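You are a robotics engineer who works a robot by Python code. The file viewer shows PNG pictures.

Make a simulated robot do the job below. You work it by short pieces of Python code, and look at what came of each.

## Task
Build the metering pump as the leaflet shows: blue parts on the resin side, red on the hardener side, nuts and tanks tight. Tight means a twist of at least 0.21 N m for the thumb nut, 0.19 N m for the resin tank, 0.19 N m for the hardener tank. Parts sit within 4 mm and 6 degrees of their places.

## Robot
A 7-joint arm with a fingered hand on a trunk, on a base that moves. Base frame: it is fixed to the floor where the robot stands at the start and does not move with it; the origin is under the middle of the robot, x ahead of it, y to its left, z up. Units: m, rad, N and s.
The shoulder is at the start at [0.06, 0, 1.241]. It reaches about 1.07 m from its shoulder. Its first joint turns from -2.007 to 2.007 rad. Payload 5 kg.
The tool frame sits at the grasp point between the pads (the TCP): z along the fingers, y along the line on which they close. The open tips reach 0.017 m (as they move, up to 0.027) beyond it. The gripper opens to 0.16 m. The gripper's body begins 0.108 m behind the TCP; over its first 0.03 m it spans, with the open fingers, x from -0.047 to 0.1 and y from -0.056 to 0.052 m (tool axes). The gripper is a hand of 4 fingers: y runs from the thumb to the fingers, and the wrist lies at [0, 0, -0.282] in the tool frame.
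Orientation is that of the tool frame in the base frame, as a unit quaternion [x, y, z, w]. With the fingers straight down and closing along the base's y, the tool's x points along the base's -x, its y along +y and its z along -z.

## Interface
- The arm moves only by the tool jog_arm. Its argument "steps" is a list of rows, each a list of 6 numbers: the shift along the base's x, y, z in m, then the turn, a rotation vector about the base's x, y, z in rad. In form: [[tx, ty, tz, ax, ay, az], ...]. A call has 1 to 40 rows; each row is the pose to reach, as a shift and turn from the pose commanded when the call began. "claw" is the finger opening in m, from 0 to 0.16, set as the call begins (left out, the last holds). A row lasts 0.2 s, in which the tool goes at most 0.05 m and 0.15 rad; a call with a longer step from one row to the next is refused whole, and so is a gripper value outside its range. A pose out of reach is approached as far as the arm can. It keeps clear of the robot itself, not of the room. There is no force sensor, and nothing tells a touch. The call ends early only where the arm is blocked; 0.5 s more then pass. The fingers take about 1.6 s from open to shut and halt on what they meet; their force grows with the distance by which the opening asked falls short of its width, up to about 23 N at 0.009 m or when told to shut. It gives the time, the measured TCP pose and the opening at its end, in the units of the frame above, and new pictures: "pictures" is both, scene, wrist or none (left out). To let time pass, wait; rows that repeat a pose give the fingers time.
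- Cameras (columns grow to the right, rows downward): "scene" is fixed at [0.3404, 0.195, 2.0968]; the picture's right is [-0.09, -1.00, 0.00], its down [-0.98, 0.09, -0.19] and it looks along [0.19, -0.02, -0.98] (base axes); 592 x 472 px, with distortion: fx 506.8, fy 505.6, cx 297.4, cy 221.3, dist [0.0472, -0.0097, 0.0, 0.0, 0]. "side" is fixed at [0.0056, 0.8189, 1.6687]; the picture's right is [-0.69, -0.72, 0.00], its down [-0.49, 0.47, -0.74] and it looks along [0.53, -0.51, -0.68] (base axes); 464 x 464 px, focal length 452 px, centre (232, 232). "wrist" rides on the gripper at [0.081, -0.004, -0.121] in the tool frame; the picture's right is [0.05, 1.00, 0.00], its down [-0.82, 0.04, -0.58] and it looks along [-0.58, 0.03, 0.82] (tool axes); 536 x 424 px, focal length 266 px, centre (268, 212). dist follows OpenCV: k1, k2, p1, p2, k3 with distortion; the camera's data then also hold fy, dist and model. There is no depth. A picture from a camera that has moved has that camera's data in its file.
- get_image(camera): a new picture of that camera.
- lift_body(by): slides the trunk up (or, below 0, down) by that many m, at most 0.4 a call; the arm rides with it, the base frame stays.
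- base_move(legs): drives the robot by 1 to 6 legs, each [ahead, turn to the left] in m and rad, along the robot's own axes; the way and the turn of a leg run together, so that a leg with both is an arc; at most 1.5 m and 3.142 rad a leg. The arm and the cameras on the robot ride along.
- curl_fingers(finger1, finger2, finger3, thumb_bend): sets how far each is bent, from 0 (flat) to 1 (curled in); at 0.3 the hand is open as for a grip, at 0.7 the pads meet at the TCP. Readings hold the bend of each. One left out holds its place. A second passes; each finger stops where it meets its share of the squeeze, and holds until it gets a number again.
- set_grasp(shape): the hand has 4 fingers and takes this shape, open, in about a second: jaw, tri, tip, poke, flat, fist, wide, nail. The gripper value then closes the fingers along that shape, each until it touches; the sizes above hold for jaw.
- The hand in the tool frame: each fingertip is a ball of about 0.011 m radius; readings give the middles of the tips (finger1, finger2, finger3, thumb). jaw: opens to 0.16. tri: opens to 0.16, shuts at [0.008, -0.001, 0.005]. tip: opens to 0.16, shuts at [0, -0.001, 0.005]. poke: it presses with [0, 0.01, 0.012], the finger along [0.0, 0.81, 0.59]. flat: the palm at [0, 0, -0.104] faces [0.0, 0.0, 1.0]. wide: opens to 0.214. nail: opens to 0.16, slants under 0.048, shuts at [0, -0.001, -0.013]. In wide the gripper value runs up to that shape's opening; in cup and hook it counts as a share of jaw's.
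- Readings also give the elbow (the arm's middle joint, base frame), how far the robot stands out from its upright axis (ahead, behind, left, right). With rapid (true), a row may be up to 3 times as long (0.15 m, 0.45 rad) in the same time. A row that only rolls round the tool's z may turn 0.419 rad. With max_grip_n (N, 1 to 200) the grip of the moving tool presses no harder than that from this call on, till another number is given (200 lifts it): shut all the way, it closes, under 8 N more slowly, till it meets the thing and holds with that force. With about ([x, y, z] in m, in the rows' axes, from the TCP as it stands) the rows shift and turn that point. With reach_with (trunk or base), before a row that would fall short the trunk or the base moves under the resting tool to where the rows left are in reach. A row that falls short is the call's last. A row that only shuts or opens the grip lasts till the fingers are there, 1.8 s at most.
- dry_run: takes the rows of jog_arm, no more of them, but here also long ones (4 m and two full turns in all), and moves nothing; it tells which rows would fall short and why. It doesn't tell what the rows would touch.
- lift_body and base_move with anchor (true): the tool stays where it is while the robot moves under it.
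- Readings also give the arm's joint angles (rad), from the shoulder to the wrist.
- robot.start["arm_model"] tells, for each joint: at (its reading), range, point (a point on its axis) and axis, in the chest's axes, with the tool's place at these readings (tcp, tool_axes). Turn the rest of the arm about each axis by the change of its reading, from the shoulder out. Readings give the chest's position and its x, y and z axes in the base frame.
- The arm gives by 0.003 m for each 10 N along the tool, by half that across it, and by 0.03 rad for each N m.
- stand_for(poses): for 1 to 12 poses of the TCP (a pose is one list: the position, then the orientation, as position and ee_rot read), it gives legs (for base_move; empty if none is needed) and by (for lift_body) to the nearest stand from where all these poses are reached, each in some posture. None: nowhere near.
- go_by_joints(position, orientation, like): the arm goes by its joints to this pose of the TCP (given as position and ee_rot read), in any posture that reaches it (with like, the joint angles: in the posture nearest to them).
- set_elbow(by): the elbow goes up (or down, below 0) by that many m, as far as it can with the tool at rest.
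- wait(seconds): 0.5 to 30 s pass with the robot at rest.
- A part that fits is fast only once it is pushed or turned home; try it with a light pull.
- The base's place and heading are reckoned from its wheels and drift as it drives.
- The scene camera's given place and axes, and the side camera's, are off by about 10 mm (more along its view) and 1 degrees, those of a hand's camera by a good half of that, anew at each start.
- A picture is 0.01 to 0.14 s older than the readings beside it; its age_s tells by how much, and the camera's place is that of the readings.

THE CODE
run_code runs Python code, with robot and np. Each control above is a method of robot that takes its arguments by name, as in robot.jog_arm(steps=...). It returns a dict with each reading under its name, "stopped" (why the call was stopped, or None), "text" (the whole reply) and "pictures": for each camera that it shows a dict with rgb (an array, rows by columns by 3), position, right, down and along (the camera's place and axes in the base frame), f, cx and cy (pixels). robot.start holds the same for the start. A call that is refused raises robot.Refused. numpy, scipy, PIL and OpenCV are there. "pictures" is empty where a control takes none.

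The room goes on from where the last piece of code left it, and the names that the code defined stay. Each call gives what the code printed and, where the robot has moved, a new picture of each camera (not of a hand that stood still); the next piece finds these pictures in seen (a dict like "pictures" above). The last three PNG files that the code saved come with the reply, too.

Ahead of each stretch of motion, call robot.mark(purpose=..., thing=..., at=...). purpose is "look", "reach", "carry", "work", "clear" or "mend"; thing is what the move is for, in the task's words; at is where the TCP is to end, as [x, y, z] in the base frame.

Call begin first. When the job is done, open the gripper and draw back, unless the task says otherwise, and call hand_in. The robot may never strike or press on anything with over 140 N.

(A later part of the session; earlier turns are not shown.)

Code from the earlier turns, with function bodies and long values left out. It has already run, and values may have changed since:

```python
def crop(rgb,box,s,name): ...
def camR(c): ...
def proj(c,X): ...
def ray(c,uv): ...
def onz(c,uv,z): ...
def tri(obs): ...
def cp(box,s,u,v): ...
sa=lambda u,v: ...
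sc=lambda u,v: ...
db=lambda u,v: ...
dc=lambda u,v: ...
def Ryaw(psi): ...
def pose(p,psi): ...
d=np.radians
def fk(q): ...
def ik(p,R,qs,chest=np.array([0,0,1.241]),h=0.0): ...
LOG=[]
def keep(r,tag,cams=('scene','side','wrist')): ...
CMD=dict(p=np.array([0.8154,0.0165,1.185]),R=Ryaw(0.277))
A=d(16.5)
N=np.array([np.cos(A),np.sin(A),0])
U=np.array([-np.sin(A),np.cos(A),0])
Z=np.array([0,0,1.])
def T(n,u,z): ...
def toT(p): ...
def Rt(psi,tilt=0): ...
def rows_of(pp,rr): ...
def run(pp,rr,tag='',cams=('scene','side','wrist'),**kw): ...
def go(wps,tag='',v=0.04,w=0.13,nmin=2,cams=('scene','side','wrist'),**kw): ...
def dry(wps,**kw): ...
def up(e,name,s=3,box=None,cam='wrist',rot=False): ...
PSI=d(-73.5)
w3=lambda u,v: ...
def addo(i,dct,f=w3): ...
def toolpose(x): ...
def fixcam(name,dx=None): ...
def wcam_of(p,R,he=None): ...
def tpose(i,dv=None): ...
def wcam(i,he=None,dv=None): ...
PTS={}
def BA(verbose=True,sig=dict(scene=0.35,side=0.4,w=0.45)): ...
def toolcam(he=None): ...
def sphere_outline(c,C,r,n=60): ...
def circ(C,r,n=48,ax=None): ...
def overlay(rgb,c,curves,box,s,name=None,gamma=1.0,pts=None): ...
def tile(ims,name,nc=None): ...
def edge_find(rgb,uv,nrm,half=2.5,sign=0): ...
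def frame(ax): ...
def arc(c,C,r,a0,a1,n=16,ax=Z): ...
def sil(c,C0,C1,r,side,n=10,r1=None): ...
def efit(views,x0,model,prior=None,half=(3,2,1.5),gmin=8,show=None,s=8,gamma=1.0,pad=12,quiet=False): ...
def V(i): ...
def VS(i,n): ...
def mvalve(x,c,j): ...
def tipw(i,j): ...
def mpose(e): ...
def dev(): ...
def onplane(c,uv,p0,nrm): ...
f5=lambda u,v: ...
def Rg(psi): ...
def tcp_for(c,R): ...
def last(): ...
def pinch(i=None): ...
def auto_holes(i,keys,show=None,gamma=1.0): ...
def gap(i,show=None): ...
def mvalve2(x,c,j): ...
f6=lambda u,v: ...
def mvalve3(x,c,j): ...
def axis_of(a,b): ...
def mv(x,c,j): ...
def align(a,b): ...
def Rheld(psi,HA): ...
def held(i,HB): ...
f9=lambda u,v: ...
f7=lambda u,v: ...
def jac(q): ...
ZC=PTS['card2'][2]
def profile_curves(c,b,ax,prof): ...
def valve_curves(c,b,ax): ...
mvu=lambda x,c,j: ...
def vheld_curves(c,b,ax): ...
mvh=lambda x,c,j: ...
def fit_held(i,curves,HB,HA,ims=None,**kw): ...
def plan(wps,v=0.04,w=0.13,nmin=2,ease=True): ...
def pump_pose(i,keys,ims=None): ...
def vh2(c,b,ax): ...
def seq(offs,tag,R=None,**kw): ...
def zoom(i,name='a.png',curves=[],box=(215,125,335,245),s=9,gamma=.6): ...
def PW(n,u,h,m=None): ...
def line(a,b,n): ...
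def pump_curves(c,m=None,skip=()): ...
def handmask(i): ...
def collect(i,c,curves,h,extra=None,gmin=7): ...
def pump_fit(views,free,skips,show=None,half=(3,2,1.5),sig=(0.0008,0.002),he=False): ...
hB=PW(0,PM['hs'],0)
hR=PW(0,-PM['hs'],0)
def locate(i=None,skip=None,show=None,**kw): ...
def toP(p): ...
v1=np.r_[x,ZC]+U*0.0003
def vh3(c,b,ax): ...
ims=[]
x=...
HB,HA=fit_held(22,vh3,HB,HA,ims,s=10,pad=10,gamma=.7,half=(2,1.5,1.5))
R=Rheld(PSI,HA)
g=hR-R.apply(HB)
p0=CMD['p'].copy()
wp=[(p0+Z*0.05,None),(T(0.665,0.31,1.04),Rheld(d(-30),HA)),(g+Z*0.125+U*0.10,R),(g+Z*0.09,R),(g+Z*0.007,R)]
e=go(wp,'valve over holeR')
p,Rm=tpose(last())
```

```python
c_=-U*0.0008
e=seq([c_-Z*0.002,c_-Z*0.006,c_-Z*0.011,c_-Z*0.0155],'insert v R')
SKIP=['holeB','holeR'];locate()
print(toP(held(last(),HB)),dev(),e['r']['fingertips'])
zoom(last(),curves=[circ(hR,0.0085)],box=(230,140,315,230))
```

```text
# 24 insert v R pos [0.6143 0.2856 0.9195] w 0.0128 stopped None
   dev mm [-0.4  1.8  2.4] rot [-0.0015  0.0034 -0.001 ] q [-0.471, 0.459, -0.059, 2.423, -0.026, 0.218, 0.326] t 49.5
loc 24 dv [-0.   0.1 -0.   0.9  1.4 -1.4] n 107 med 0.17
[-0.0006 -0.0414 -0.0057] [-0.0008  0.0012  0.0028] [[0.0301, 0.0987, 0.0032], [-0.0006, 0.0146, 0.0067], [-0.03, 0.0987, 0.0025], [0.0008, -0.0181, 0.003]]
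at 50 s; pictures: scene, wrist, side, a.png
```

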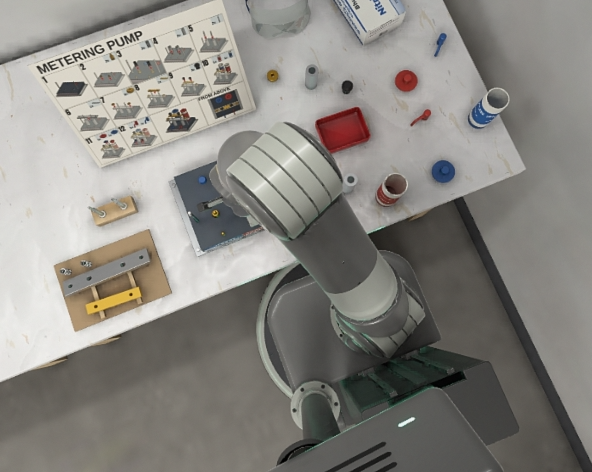

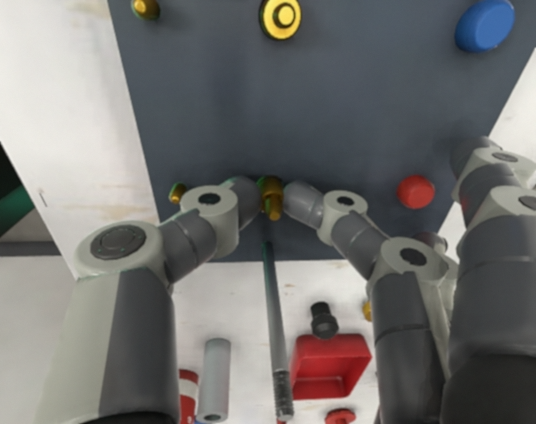

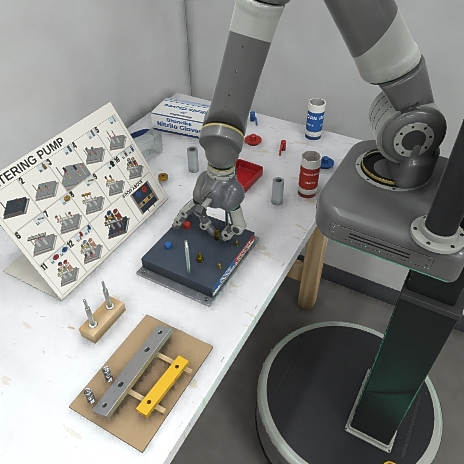

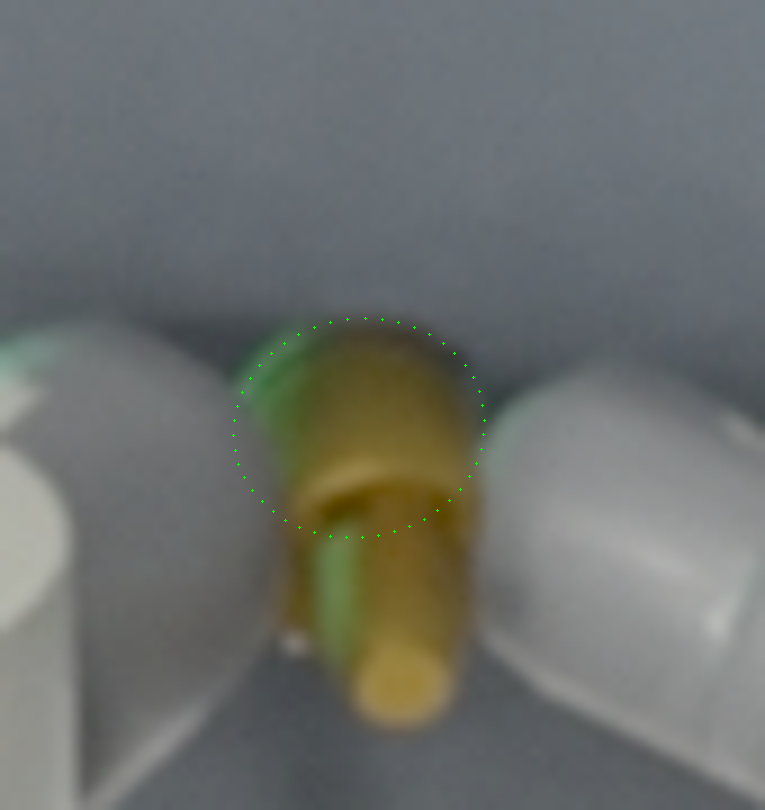

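```python
robot.mark(purpose='clear',thing='brass valve',at=list(CMD['p']+Z*0.035))
e=seq([Z*0.002,Z*0.003,Z*0.004,Z*0.015,Z*0.035],'release v R',claw=0.026)
locate();c=wcam(last())
tile([zoom(last(),None,vh3(c,hR-Z*0.010,Z)[2:]+[circ(hR,0.0085)],box=(240,140,295,200),s=14),zoom(last(),None,[circ(hB,0.0085),circ(hB+Z*0.025,0.003,12)],box=(245,0,300,60),s=14)],'a.png')
up(LOG[19],'b.png',6,box=(400,130,536,230));up(LOG[19],'c.png',6,box=(220,240,390,424))
```

```text
# 25 release v R pos [0.6143 0.2831 0.9519] w 0.0255 stopped None
   dev mm [-0.4 -0.7 -0.2] rot [-0.0011  0.0006 -0.001 ] q [-0.478, 0.36, -0.07, 2.433, -0.059, 0.319, 0.302] t 51.0
loc 25 dv [ 0.2 -0.1  0.1  0.7  1.2  0.5] n 136 med 0.13
at 51 s; pictures: scene, wrist, side, a.png, b.png, c.png
```

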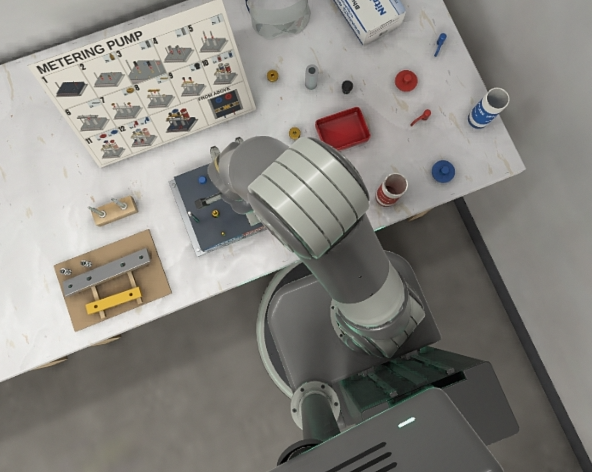

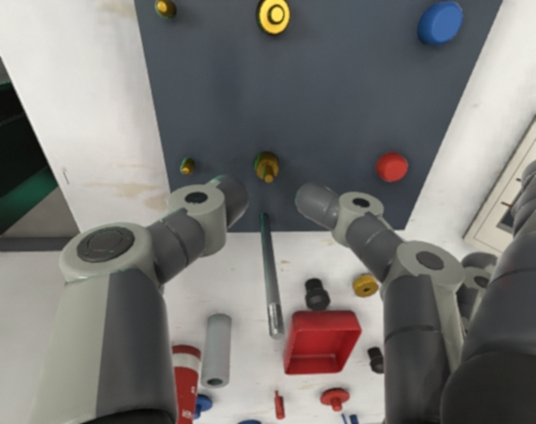

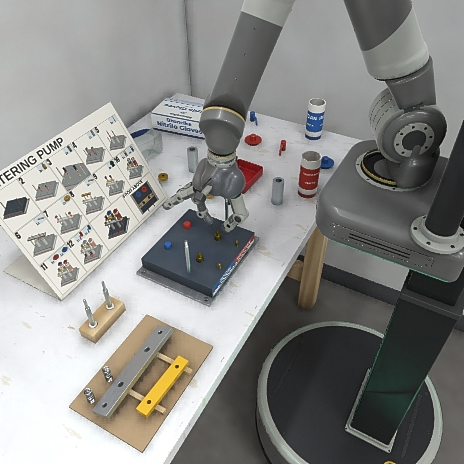

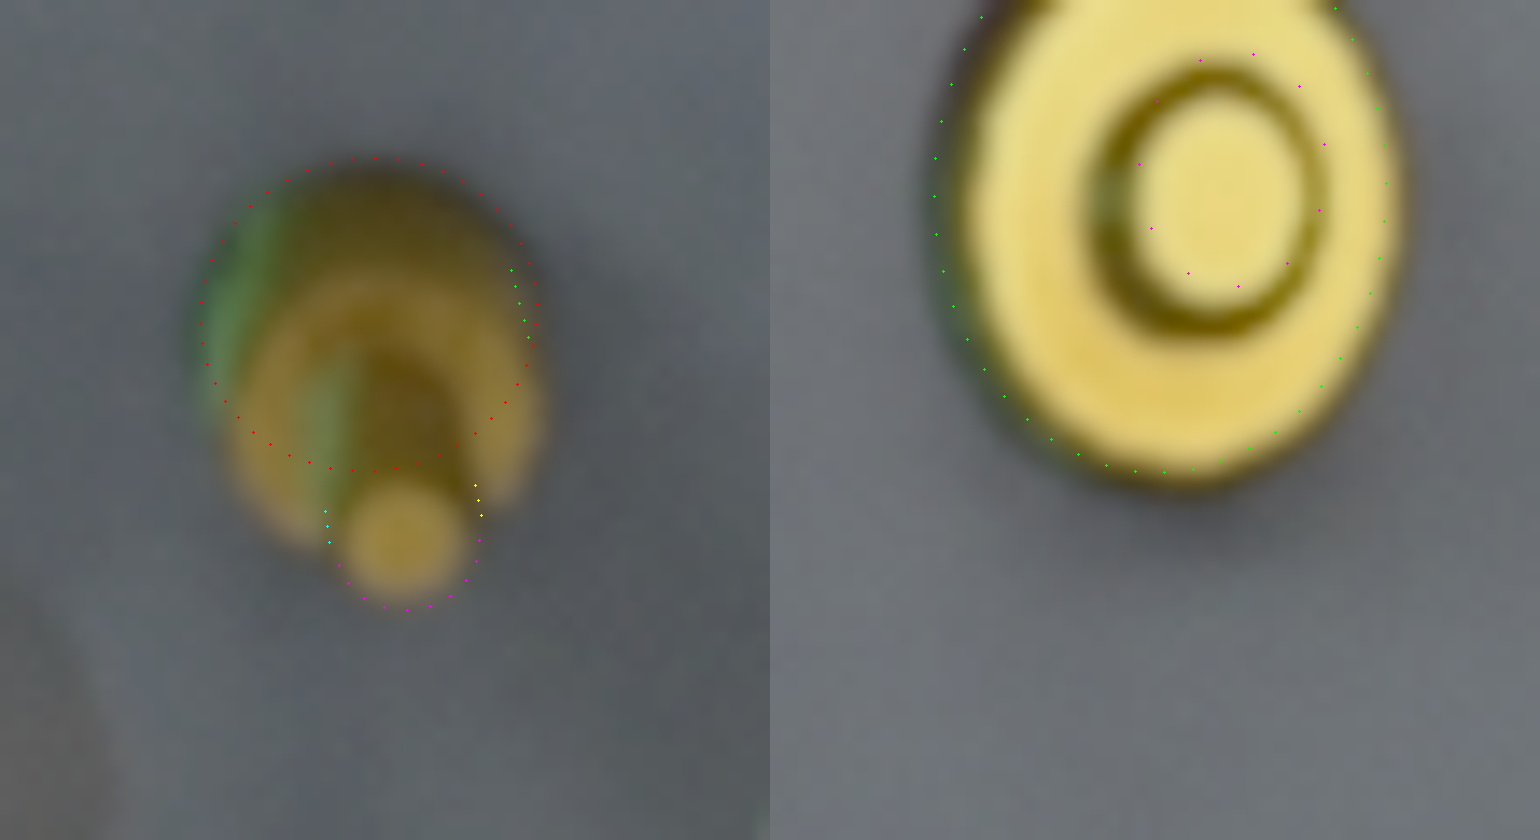

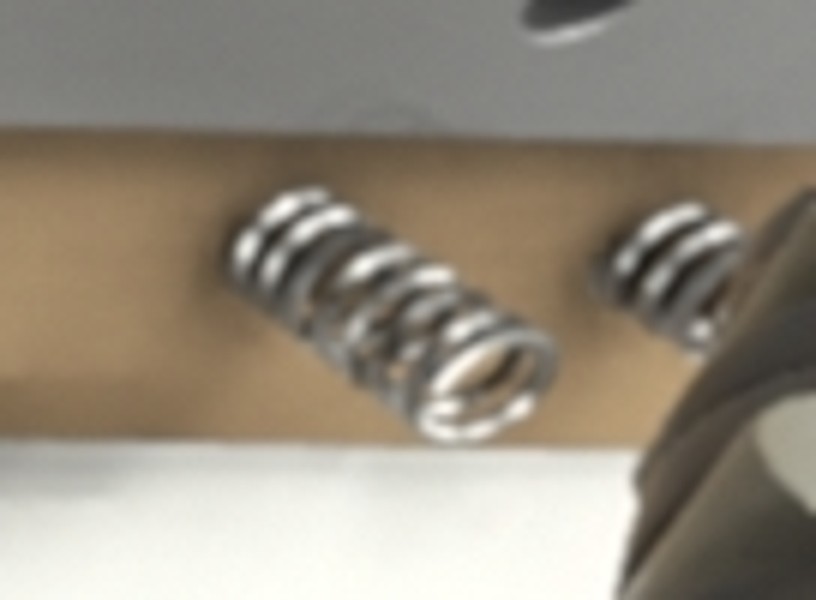

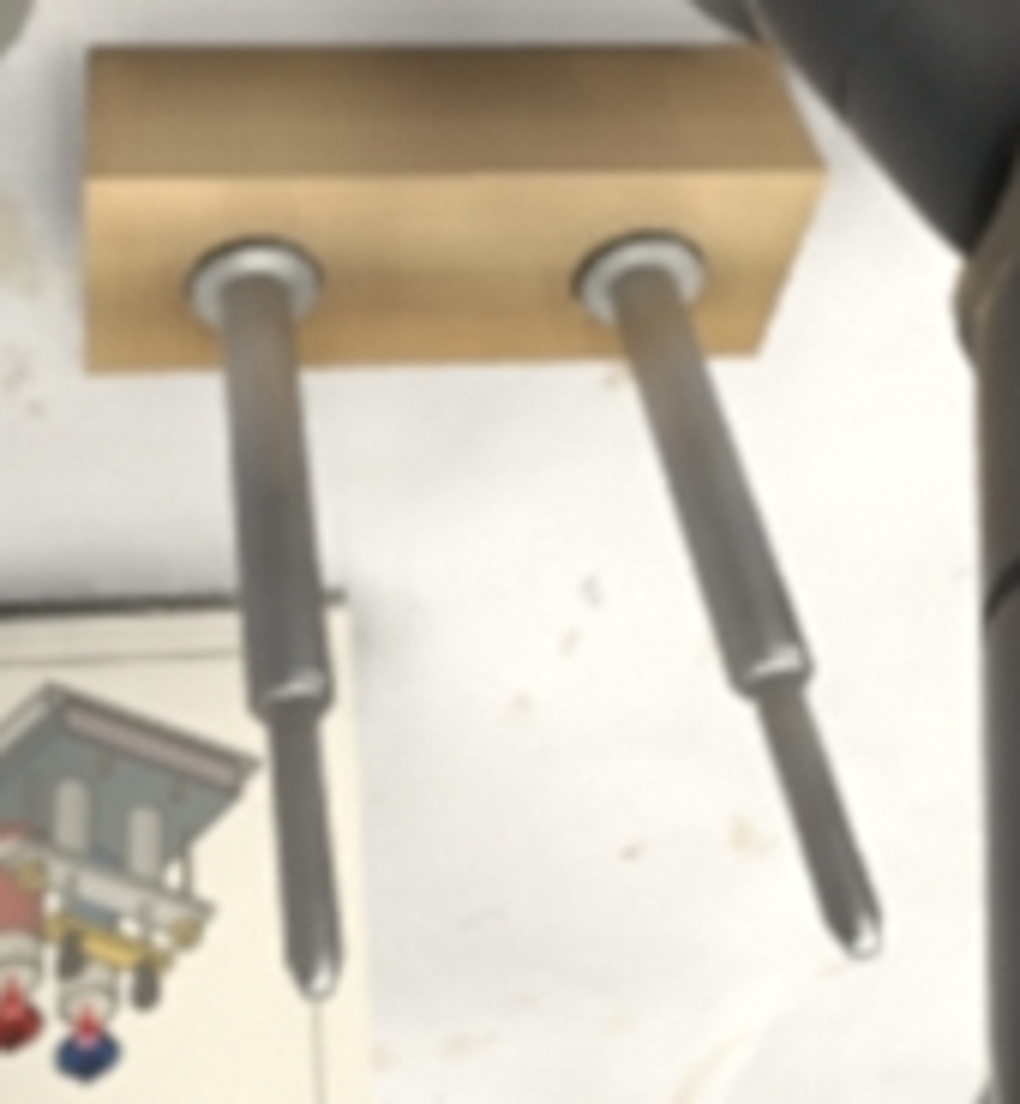

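```python
print(tri([(wcam(19),cp((400,130),6,487,386)),(wcam(6),f6(1376,792)),(fixcam('scene'),sc(217,664))]))
print(onz(wcam(19),cp((400,130),6,292,256),ZC+0.001),onz(wcam(19),cp((400,130),6,660,265),ZC+0.001),PTS['sp1'],PTS['sp2'])
s1=np.r_[PTS['sp1'][:2],ZC];s2=np.r_[PTS['sp2'][:2],ZC]
TILT=d(-3.2);R=Rg(A+d(30));g=tcp_for(s1+Z*0.027,R)
robot.mark(purpose='reach',thing='spring',at=list(g))
p0=CMD['p'].copy()
wp=[(p0+Z*0.055,None),(T(0.668,0.20,1.045),Rg(d(-55))),(T(0.668,0.42,1.03),Rg(d(15))),(g+Z*0.075,R),(g+Z*0.026,R)]
dry(wp)
e=go(wp,'over s1',claw=0.024)
print(toT(pinch()-s1),dev(),e['r']['fingertips'])
def tube_curves(c,b,ax,r,H,h0=0.0,h1=None):
    h1=H if h1 is None else h1
    return [arc(c,b,r,-80,80,12,ax),sil(c,b+ax*h0,b+ax*h1,r,1,10),sil(c,b+ax*h0,b+ax*h1,r,-1,10),arc(c,b+ax*H,r,95,265,12,ax)]
c=wcam(last());zoom(last(),'a.png',tube_curves(c,s1,Z,0.007,0.036),box=(225,135,320,225),s=12,gamma=1)
```

```text
(array([0.499 , 0.6794, 0.897 ]), [array([-1.1,  0.3]), array([0.7, 0.3]), array([-0. ,  0.2])])
[0.5    0.6845 0.8623] [0.4848 0.7325 0.8623] [0.4853 0.7253 0.8976] [0.4985 0.6787 0.8975]
22 every row is in reach
fingertips at the last pose, as now bent (base frame): [[0.375, 0.789, 0.943], [0.469, 0.741, 0.916], [0.418, 0.831, 0.942], [0.504, 0.707, 0.915]]
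# 26 over s1 pos [0.4853 0.724  0.9184] w 0.0242 stopped None
   dev mm [-1.  -0.4 -3.1] rot [-0.0039  0.0006 -0.0033] q [-0.829, 1.04, 0.37, 1.237, -0.627, 1.052, -1.152] t 55.8
[-0.0008 -0.0001  0.05  ] [-0.0008 -0.0003 -0.003 ] [[0.0295, 0.1249, -0.0149], [0.0007, 0.0216, 0.0063], [-0.0297, 0.1255, -0.0149], [-0.0005, -0.0257, 0.0038]]
at 56 s; pictures: scene, wrist, side, a.png
```

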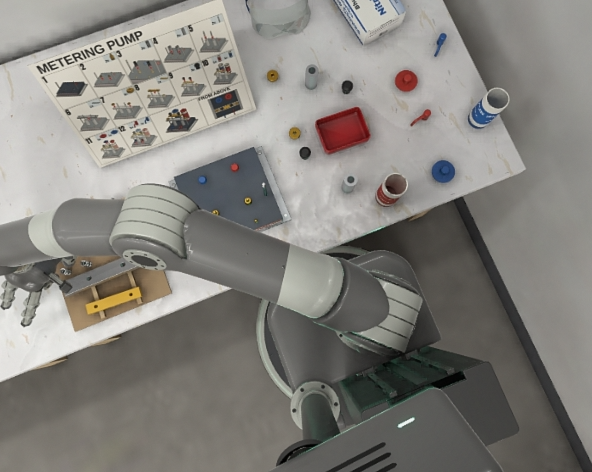

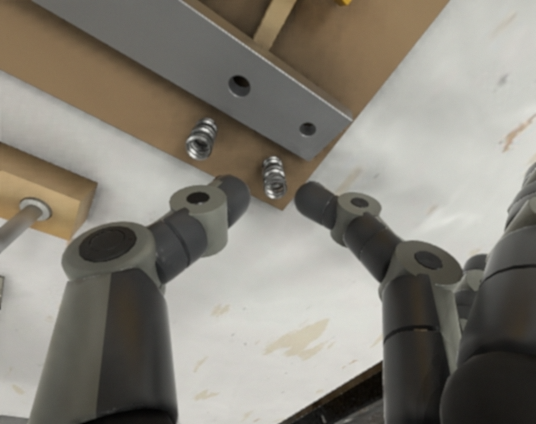

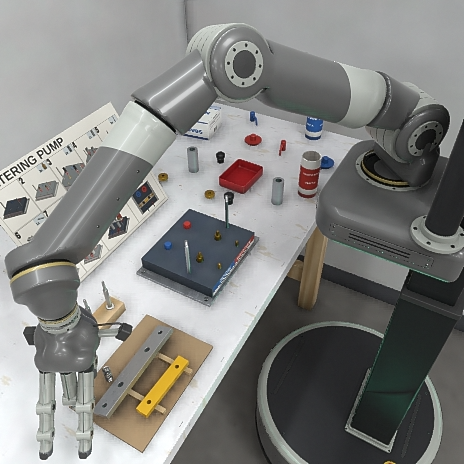

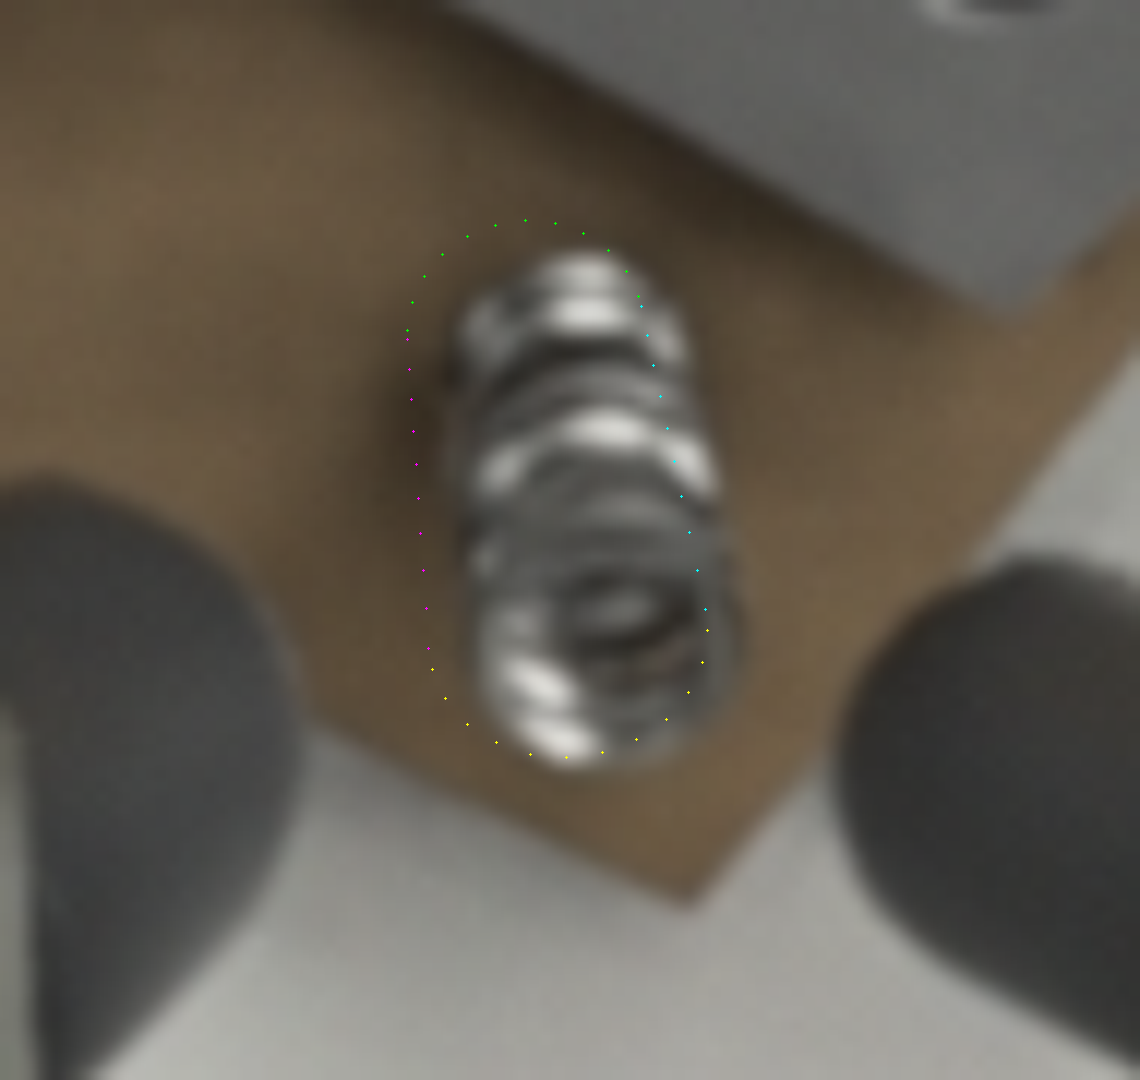

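```python
f26=lambda u,v:cp((225,135),12,u,v);c=wcam(26)
b=onz(c,f26(571,355),ZC+0.0005)
def h_on_axis(c,b,uv):
    hs=np.linspace(-0.05,0.2,2501);e_=np.linalg.norm(proj(c,b+np.outer(hs,Z))-uv,axis=1);return hs[e_.argmin()],e_.min()
print(b,toT(b),h_on_axis(c,np.r_[b[:2],ZC],f26(610,658)))
ims=[]
ms=lambda x,c,j:tube_curves(c,np.r_[x[:2],ZC],Z,x[2],x[3])
x=efit([V(26)],[*b[:2],0.0068,0.035],ms,show=ims,s=10,half=(1.5,1.5));s1=np.r_[x[:2],ZC]
x2=efit([V(26),V(19),V(6)],[0.4998,0.6805,0.0068,0.035],ms,show=ims,s=8,half=(2.5,1.5,1.5));s2=np.r_[x2[:2],ZC]
tile(ims,'a.png');print(toT(s1),toT(s2))
```

```text
[0.4841 0.728  0.8618] [0.671  0.5606 0.8618] (np.float64(0.03560000000000001), np.float64(0.8868502798214393))
fit [0.4843 0.7285 0.0064 0.0354] sd mm [0.11 0.15 0.09 0.48] med px 0.24
fit [0.5002 0.6813 0.0061 0.0329] sd mm [0.07 0.07 0.04 0.18] med px 0.5
[0.6712 0.5609 0.8613] [0.6731 0.5111 0.8613]
at 56 s; pictures: none, as the robot has not moved
```

```python
PC=np.array([0,-0.0003,0.0072])
def descend(target,tag,claw=None,n=4,**kw):
    dlt=np.array(target)-pinch();lat=dlt*[1,1,0]
    offs=[lat*min(1,(k+1)/2)+Z*dlt[2]*f for k,f in enumerate(np.array([0.2,0.55,0.85,1.0]))]
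    if claw is not None: kw['claw']=claw
    return seq(offs,tag,**kw)
e=descend(s1+Z*0.026,'at s1',claw=0.021,cams=('wrist',))
err=s1+Z*0.026-pinch();print(toT(err),dev(),gap(last()))
zoom(last(),'a.png',tube_curves(wcam(last()),s1,Z,0.0065,0.035),box=(225,135,320,235),s=10,gamma=1)
```

```text
# 27 at s1 pos [0.4838 0.7303 0.8961] w 0.0211 stopped None
   dev mm [-1.3  1.6 -1.4] rot [-0.002   0.0013 -0.0015] q [-0.841, 1.087, 0.363, 1.208, -0.628, 1.03, -1.141] t 57.1
[ 0.0005 -0.0011 -0.002 ] [-0.0016  0.0006 -0.001 ] [-0.0081  0.0108]
at 57 s; pictures: scene, wrist, side, a.png
```

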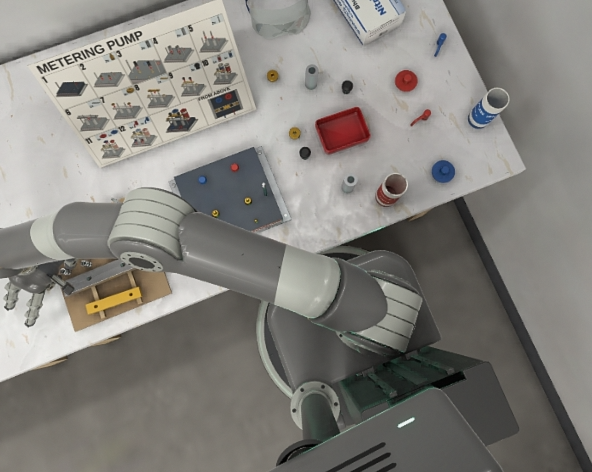

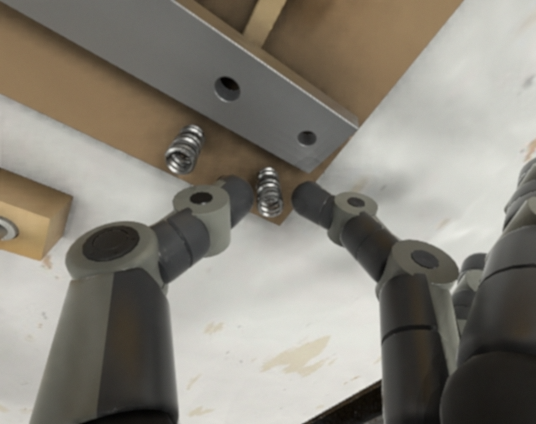

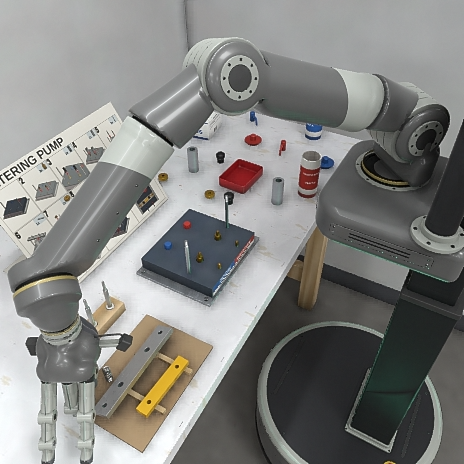

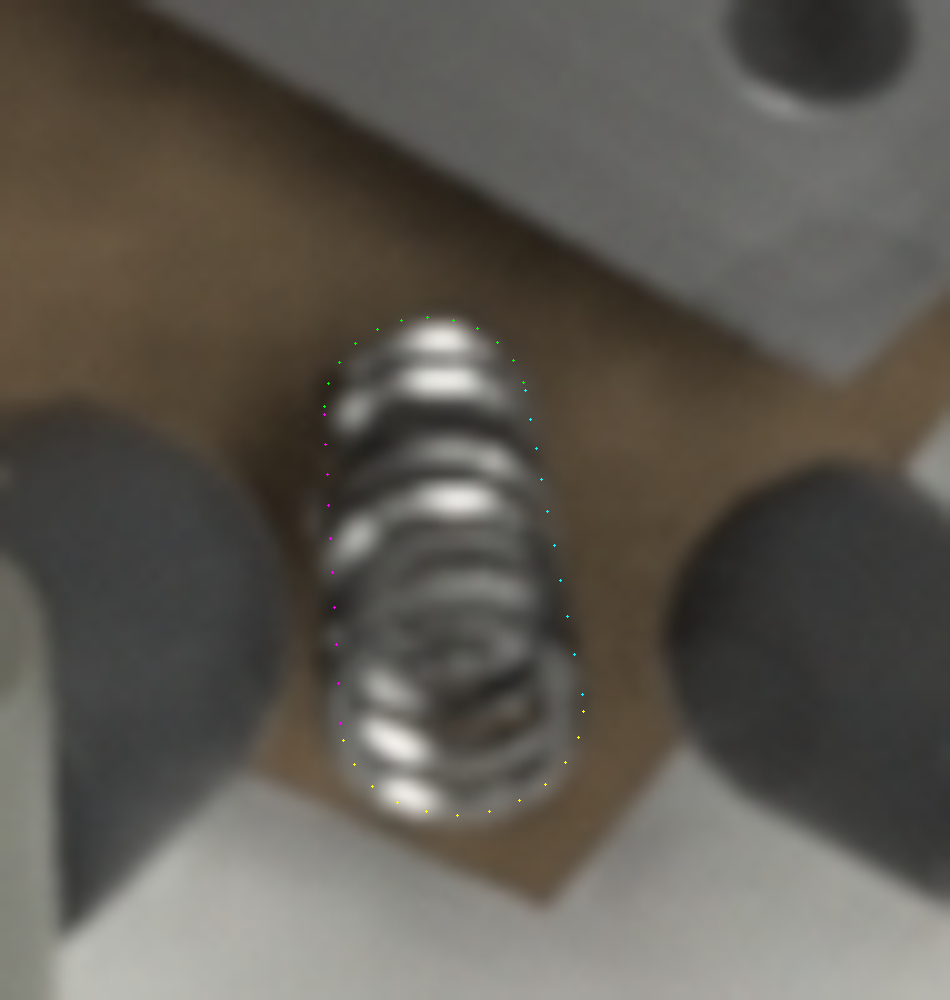

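```python
e=seq([err*[1,1,0.6],err*[1,1,0.6],err*[1,1,0.6]],'grip s1',claw=0.0,max_grip_n=7,cams=('wrist',))
print(toT(pinch()-s1),e['r']['fingertips'])
if e['r']['width']>0.0135:
    e=seq([np.zeros(3)],'grip s1 b',claw=0.0,cams=('wrist',));print(toT(pinch()-s1),e['r']['fingertips'])
i0=last()
robot.mark(purpose='carry',thing='spring',at=list(hR+Z*0.045))
e=seq([Z*0.003,Z*0.010,Z*0.022],'lift s1')
tile([zoom(i,None,box=(235,150,310,235),s=10,gamma=1) for i in (i0,last())],'a.png')
```

```text
# 28 grip s1 pos [0.4838 0.728  0.8945] w 0.0112 stopped None
   dev mm [-2.1  0.2 -1.8] rot [-0.002   0.0013 -0.0015] q [-0.84, 1.089, 0.363, 1.21, -0.628, 1.026, -1.141] t 58.2
[ 0.0001 -0.0006  0.0256] [[0.0299, 0.1176, -0.0089], [-0.0002, 0.0154, 0.0053], [-0.0309, 0.1165, -0.0078], [0.0006, -0.0175, 0.0036]]
# 29 lift s1 pos [0.4847 0.7297 0.9179] w 0.0088 stopped None
   dev mm [-1.2  1.9 -0.4] rot [-0.002   0.0013 -0.0015] q [-0.836, 1.052, 0.368, 1.215, -0.628, 1.061, -1.154] t 59.3
at 59 s; pictures: scene, wrist, side, a.png
```

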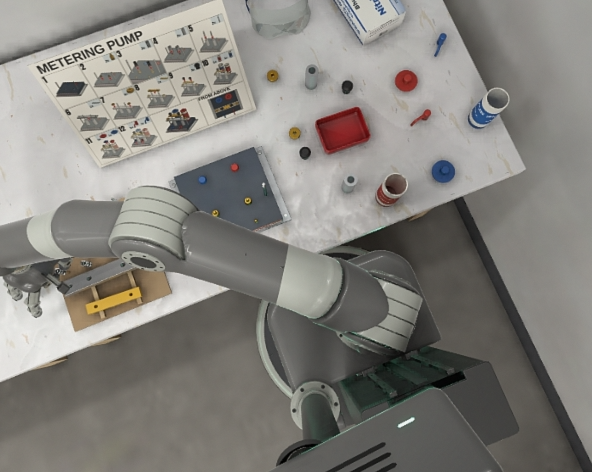

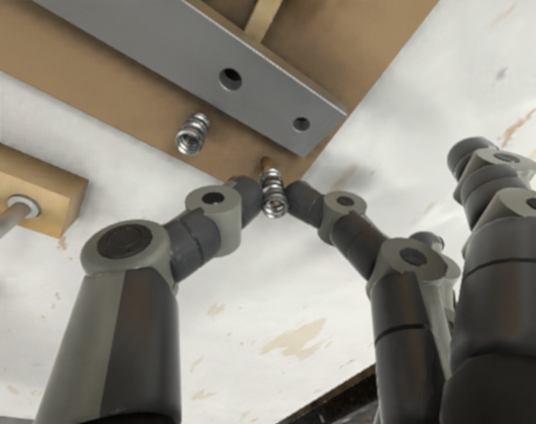

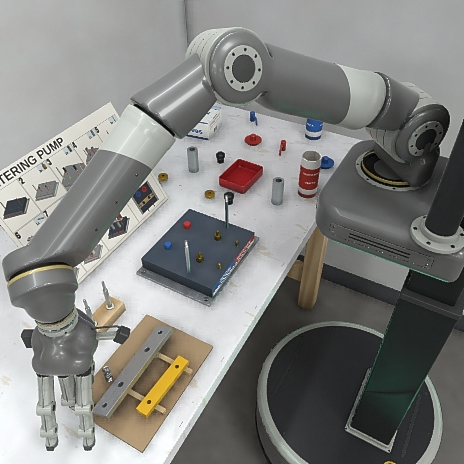

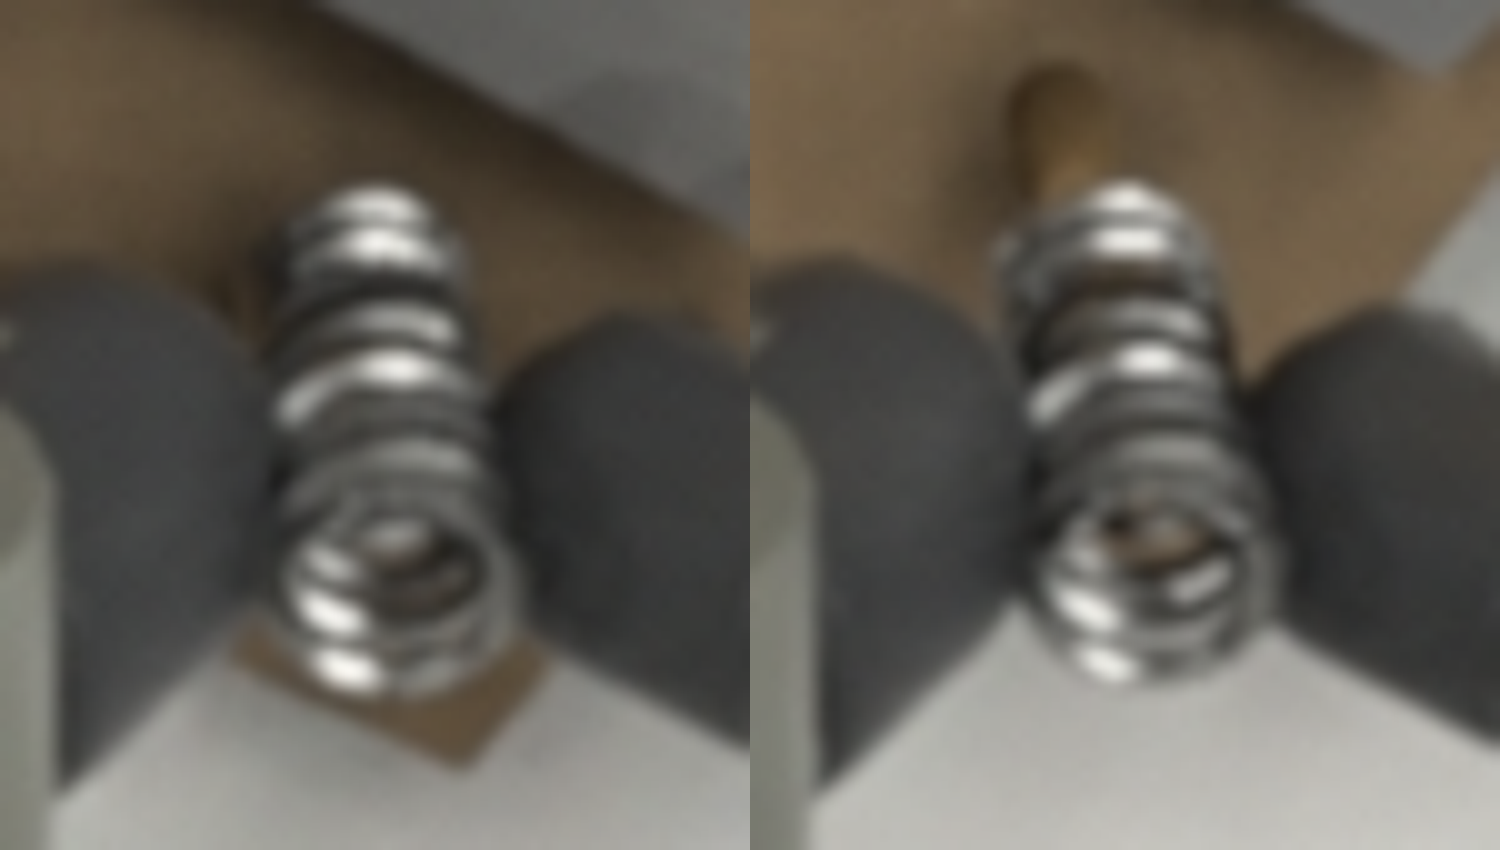

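```python
def spr(c,b,ax): return [arc(c,b,0.0064,-70,70,12,ax),sil(c,b+ax*0.001,b+ax*0.012,.0065,1,8),sil(c,b+ax*0.001,b+ax*0.012,.0065,-1,8),arc(c,b+ax*0.0354,.0066,80,280,16,ax)]
p,Rm=tpose(28);HB=Rm.inv().apply(s1-p);HA=Rm.inv().apply(Z);print(HB,HA)
ims=[];HB,HA=fit_held(29,spr,HB+[0,0.0003,0],HA,ims,s=12,pad=10,half=(2,1.5,1.5));print(HB,HA);tile(ims,'b.png')
R=Rheld(PSI,HA);pinR=hR+Z*0.025;pinB=hB+Z*0.025;g=pinR-R.apply(HB)
p0=CMD['p'].copy()
wp=[(p0+Z*0.04,None),(T(0.668,0.42,1.04),Rheld(d(5),HA)),(T(0.668,0.22,1.06),Rheld(d(-60),HA)),(g+Z*0.075,R),(g+Z*0.008,R)]
e=go(wp,'spring over R')
locate();p,Rm=tpose(last());print(toP(held(last(),HB)),toP(pinR),e['r']['width'])
c=wcam(last());zoom(last(),'a.png',spr(c,held(last(),HB),Rm.apply(HA))+[circ(hR,0.0085),circ(pinR,0.003,12)],box=(230,125,315,230),s=11,gamma=.8)
```

```text
[-0.0003 -0.0012  0.0328] [ 0.0021  0.0551 -0.9985]
fit [-0.0001 -0.0003  0.0328  0.0382  0.038 ] sd mm [0.12 0.11 0.01 6.11 5.02] med px 0.13
[-0.0001 -0.0003  0.0328] [ 0.0381  0.038  -0.9986]
# 30 spring over R pos [0.6124 0.2844 0.9596] w 0.0089 stopped None
   dev mm [-1.5  2.1 -2.9] rot [-0.0025  0.0021  0.0002] q [-0.431, 0.344, -0.049, 2.416, 0.012, 0.389, 0.175] t 64.6
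loc 30 dv [ 0.4 -0.3  0.6  0.   0.5 -0.6] n 135 med 0.11
[-0.0009 -0.0401  0.0314] [-0.    -0.042  0.025] 0.0089
at 65 s; pictures: scene, wrist, side, b.png, a.png
```

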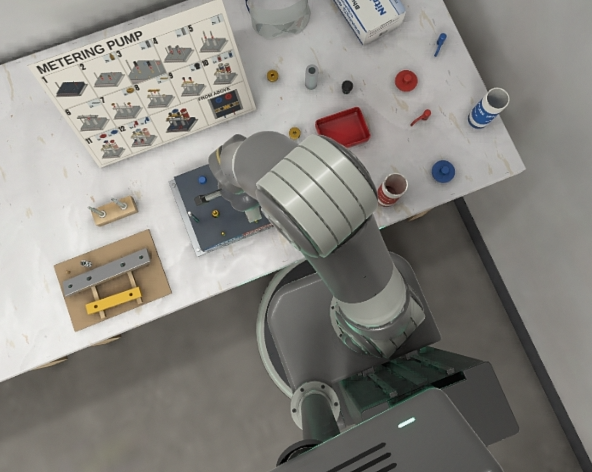

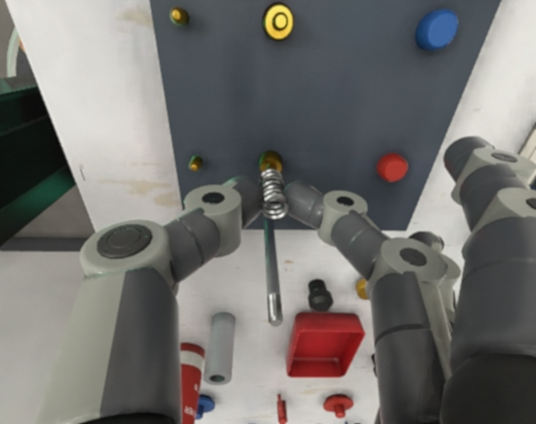

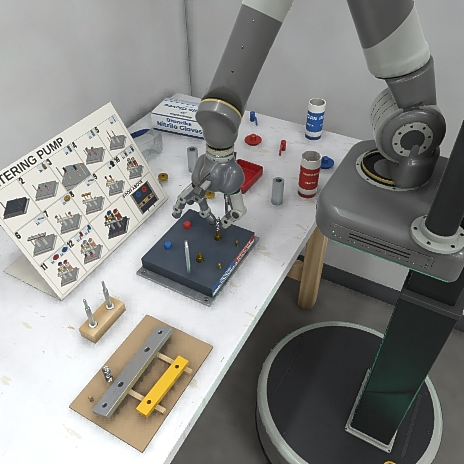

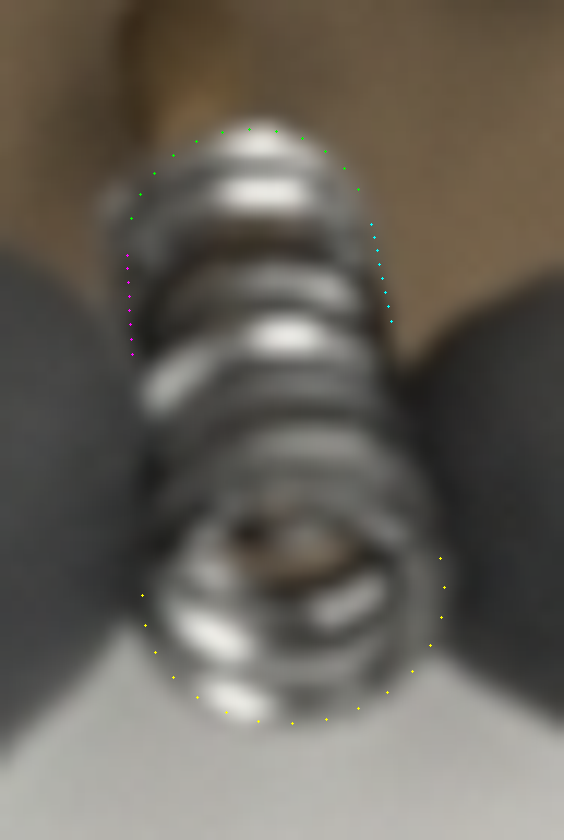

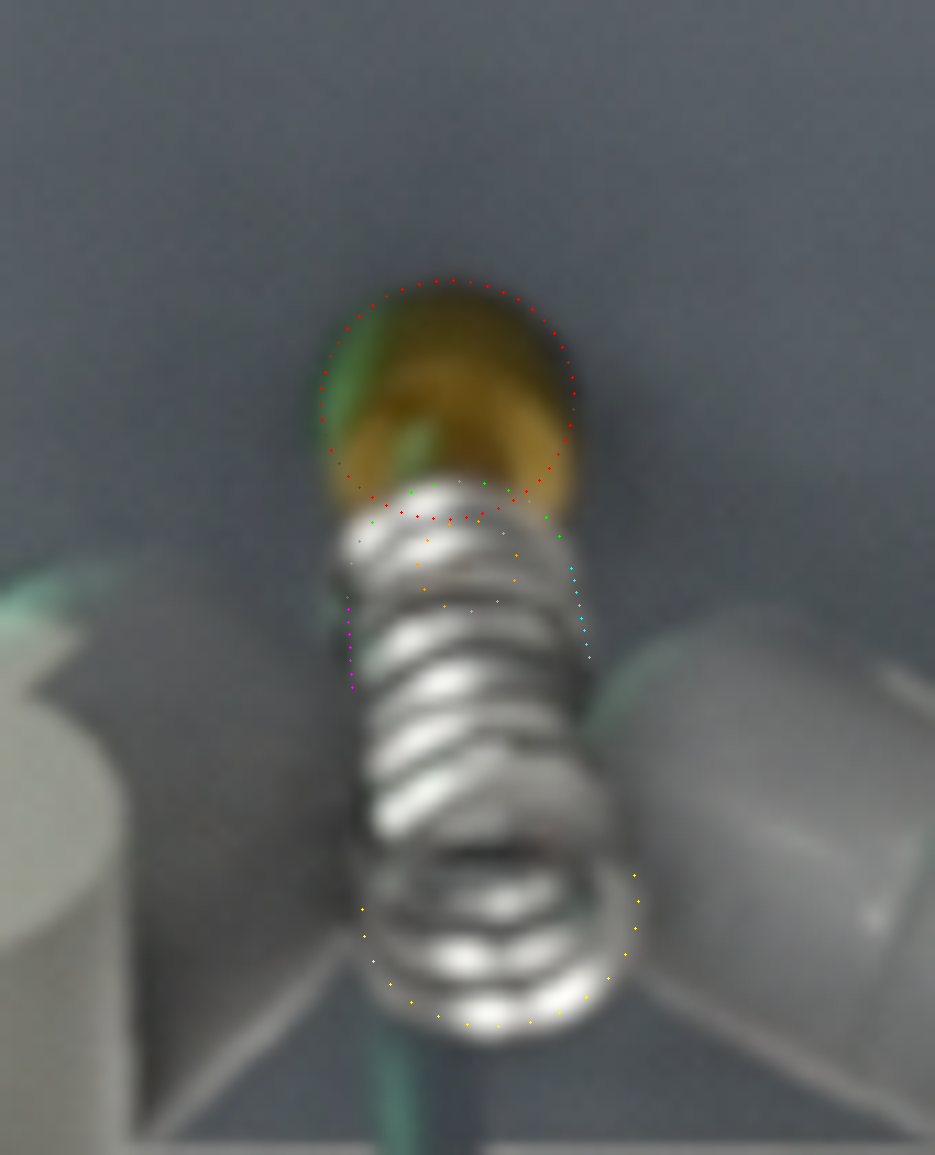

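```python
HB[1]-=0.0005
def lower(target,tag,HBp=None,over=0.0,fr=(0.1,0.4,0.75,1.0),**kw):
    dlt=np.array(target)-held(last(),HB if HBp is None else HBp);lat=dlt*[1,1,0]
    return seq([lat+Z*(dlt[2]-over)*f for f in fr],tag,**kw)
e=lower(hR+Z*0.0145,'spring on R',over=0.0005)
locate();p,Rm=tpose(last());print(toP(held(last(),HB)),dev())
c=wcam(last());zoom(last(),'a.png',spr(c,held(last(),HB),Rm.apply(HA))+[circ(hR,0.0085)],box=(230,135,315,230),s=10,gamma=.8)
```

```text
# 31 spring on R pos [0.6158 0.2821 0.9455] w 0.0089 stopped None
   dev mm [-0.   1.2  0.3] rot [-0.0037  0.0004  0.003 ] q [-0.408, 0.391, -0.037, 2.412, 0.033, 0.339, 0.166] t 65.7
loc 31 dv [ 0.1 -1.1 -0.5 -0.2  2.2  0.1] n 119 med 0.15
[ 0.0009 -0.0436  0.0151] [-0.0001  0.0005 -0.0005]
at 66 s; pictures: scene, wrist, side, a.png
```

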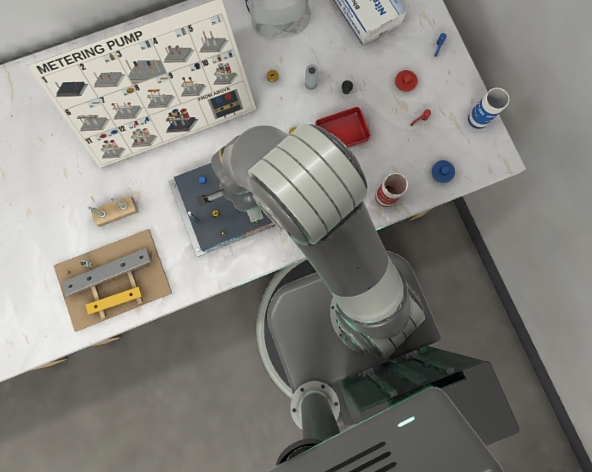

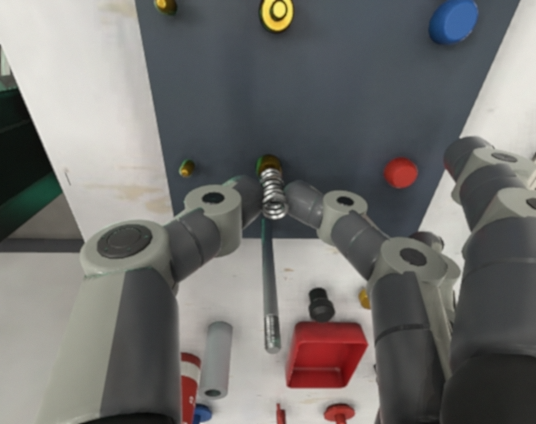

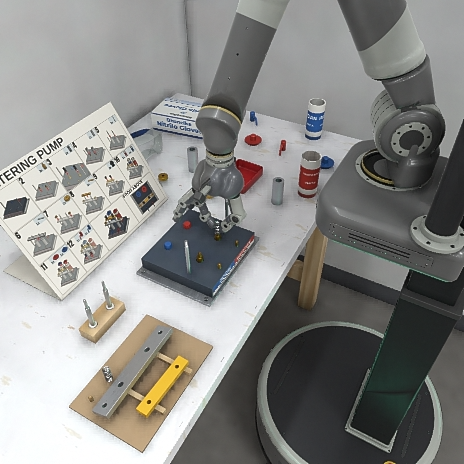

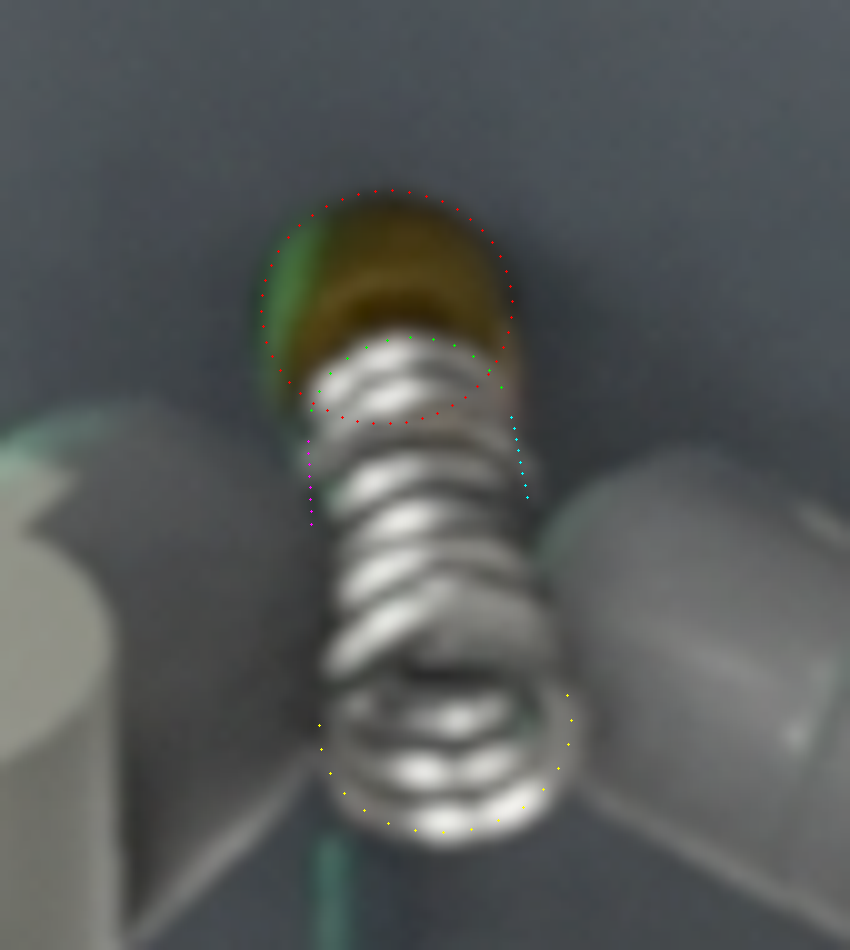

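```python
c_=-N*0.0007+U*0.0015
e=seq([c_-Z*0.0005,c_-Z*0.001],'centre spring R',cams=('wrist',));locate();print(toP(held(last(),HB)),dev())
robot.mark(purpose='clear',thing='spring',at=list(CMD['p']+Z*0.035))
e=seq([np.zeros(3),Z*0.001,Z*0.012,Z*0.032],'release spring R',claw=0.026)
locate();ims=[]
x=efit([V(last())],[*(hR+Z*0.0145),0,0],lambda x,c,j:tube_curves(c,x[:3],axis_of(x[3],x[4]),0.0066,0.0354),show=ims,s=12,pad=25,prior=[1,1,1e-5,.2,.2],half=(2,1.5,1.5));tile(ims,'a.png')
print(toP(x[:3]),toP(x[:3]+axis_of(x[3],x[4])*0.0354))
```

```text
# 32 centre spring R pos [0.6142 0.2828 0.9426] w 0.0089 stopped None
   dev mm [-0.5  0.7 -1.6] rot [-0.0037  0.0004  0.003 ] q [-0.412, 0.394, -0.037, 2.412, 0.035, 0.333, 0.169] t 66.4
loc 32 dv [ 0.7 -0.7 -0.  -0.2  1.8 -0.9] n 123 med 0.15
[ 0.     -0.0429  0.0137] [ 0.     -0.0003 -0.0009]
# 33 release spring R pos [0.6146 0.2827 0.9746] w 0.0255 stopped None
   dev mm [-0.1  0.6 -1.6] rot [-0.0021 -0.0007  0.0002] q [-0.431, 0.305, -0.056, 2.414, -0.009, 0.435, 0.164] t 68.5
loc 33 dv [0.3 0.3 0.3 0.5 0.9 0.5] n 144 med 0.12
fit [ 0.6144  0.2839  0.9112 -0.0063  0.0213] sd mm [0.18 0.13 0.01 6.53 6.1 ] med px 0.57
[-0.     -0.0418  0.0145] [-0.     -0.041   0.0499]
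at 68 s; pictures: scene, wrist, side, a.png
```

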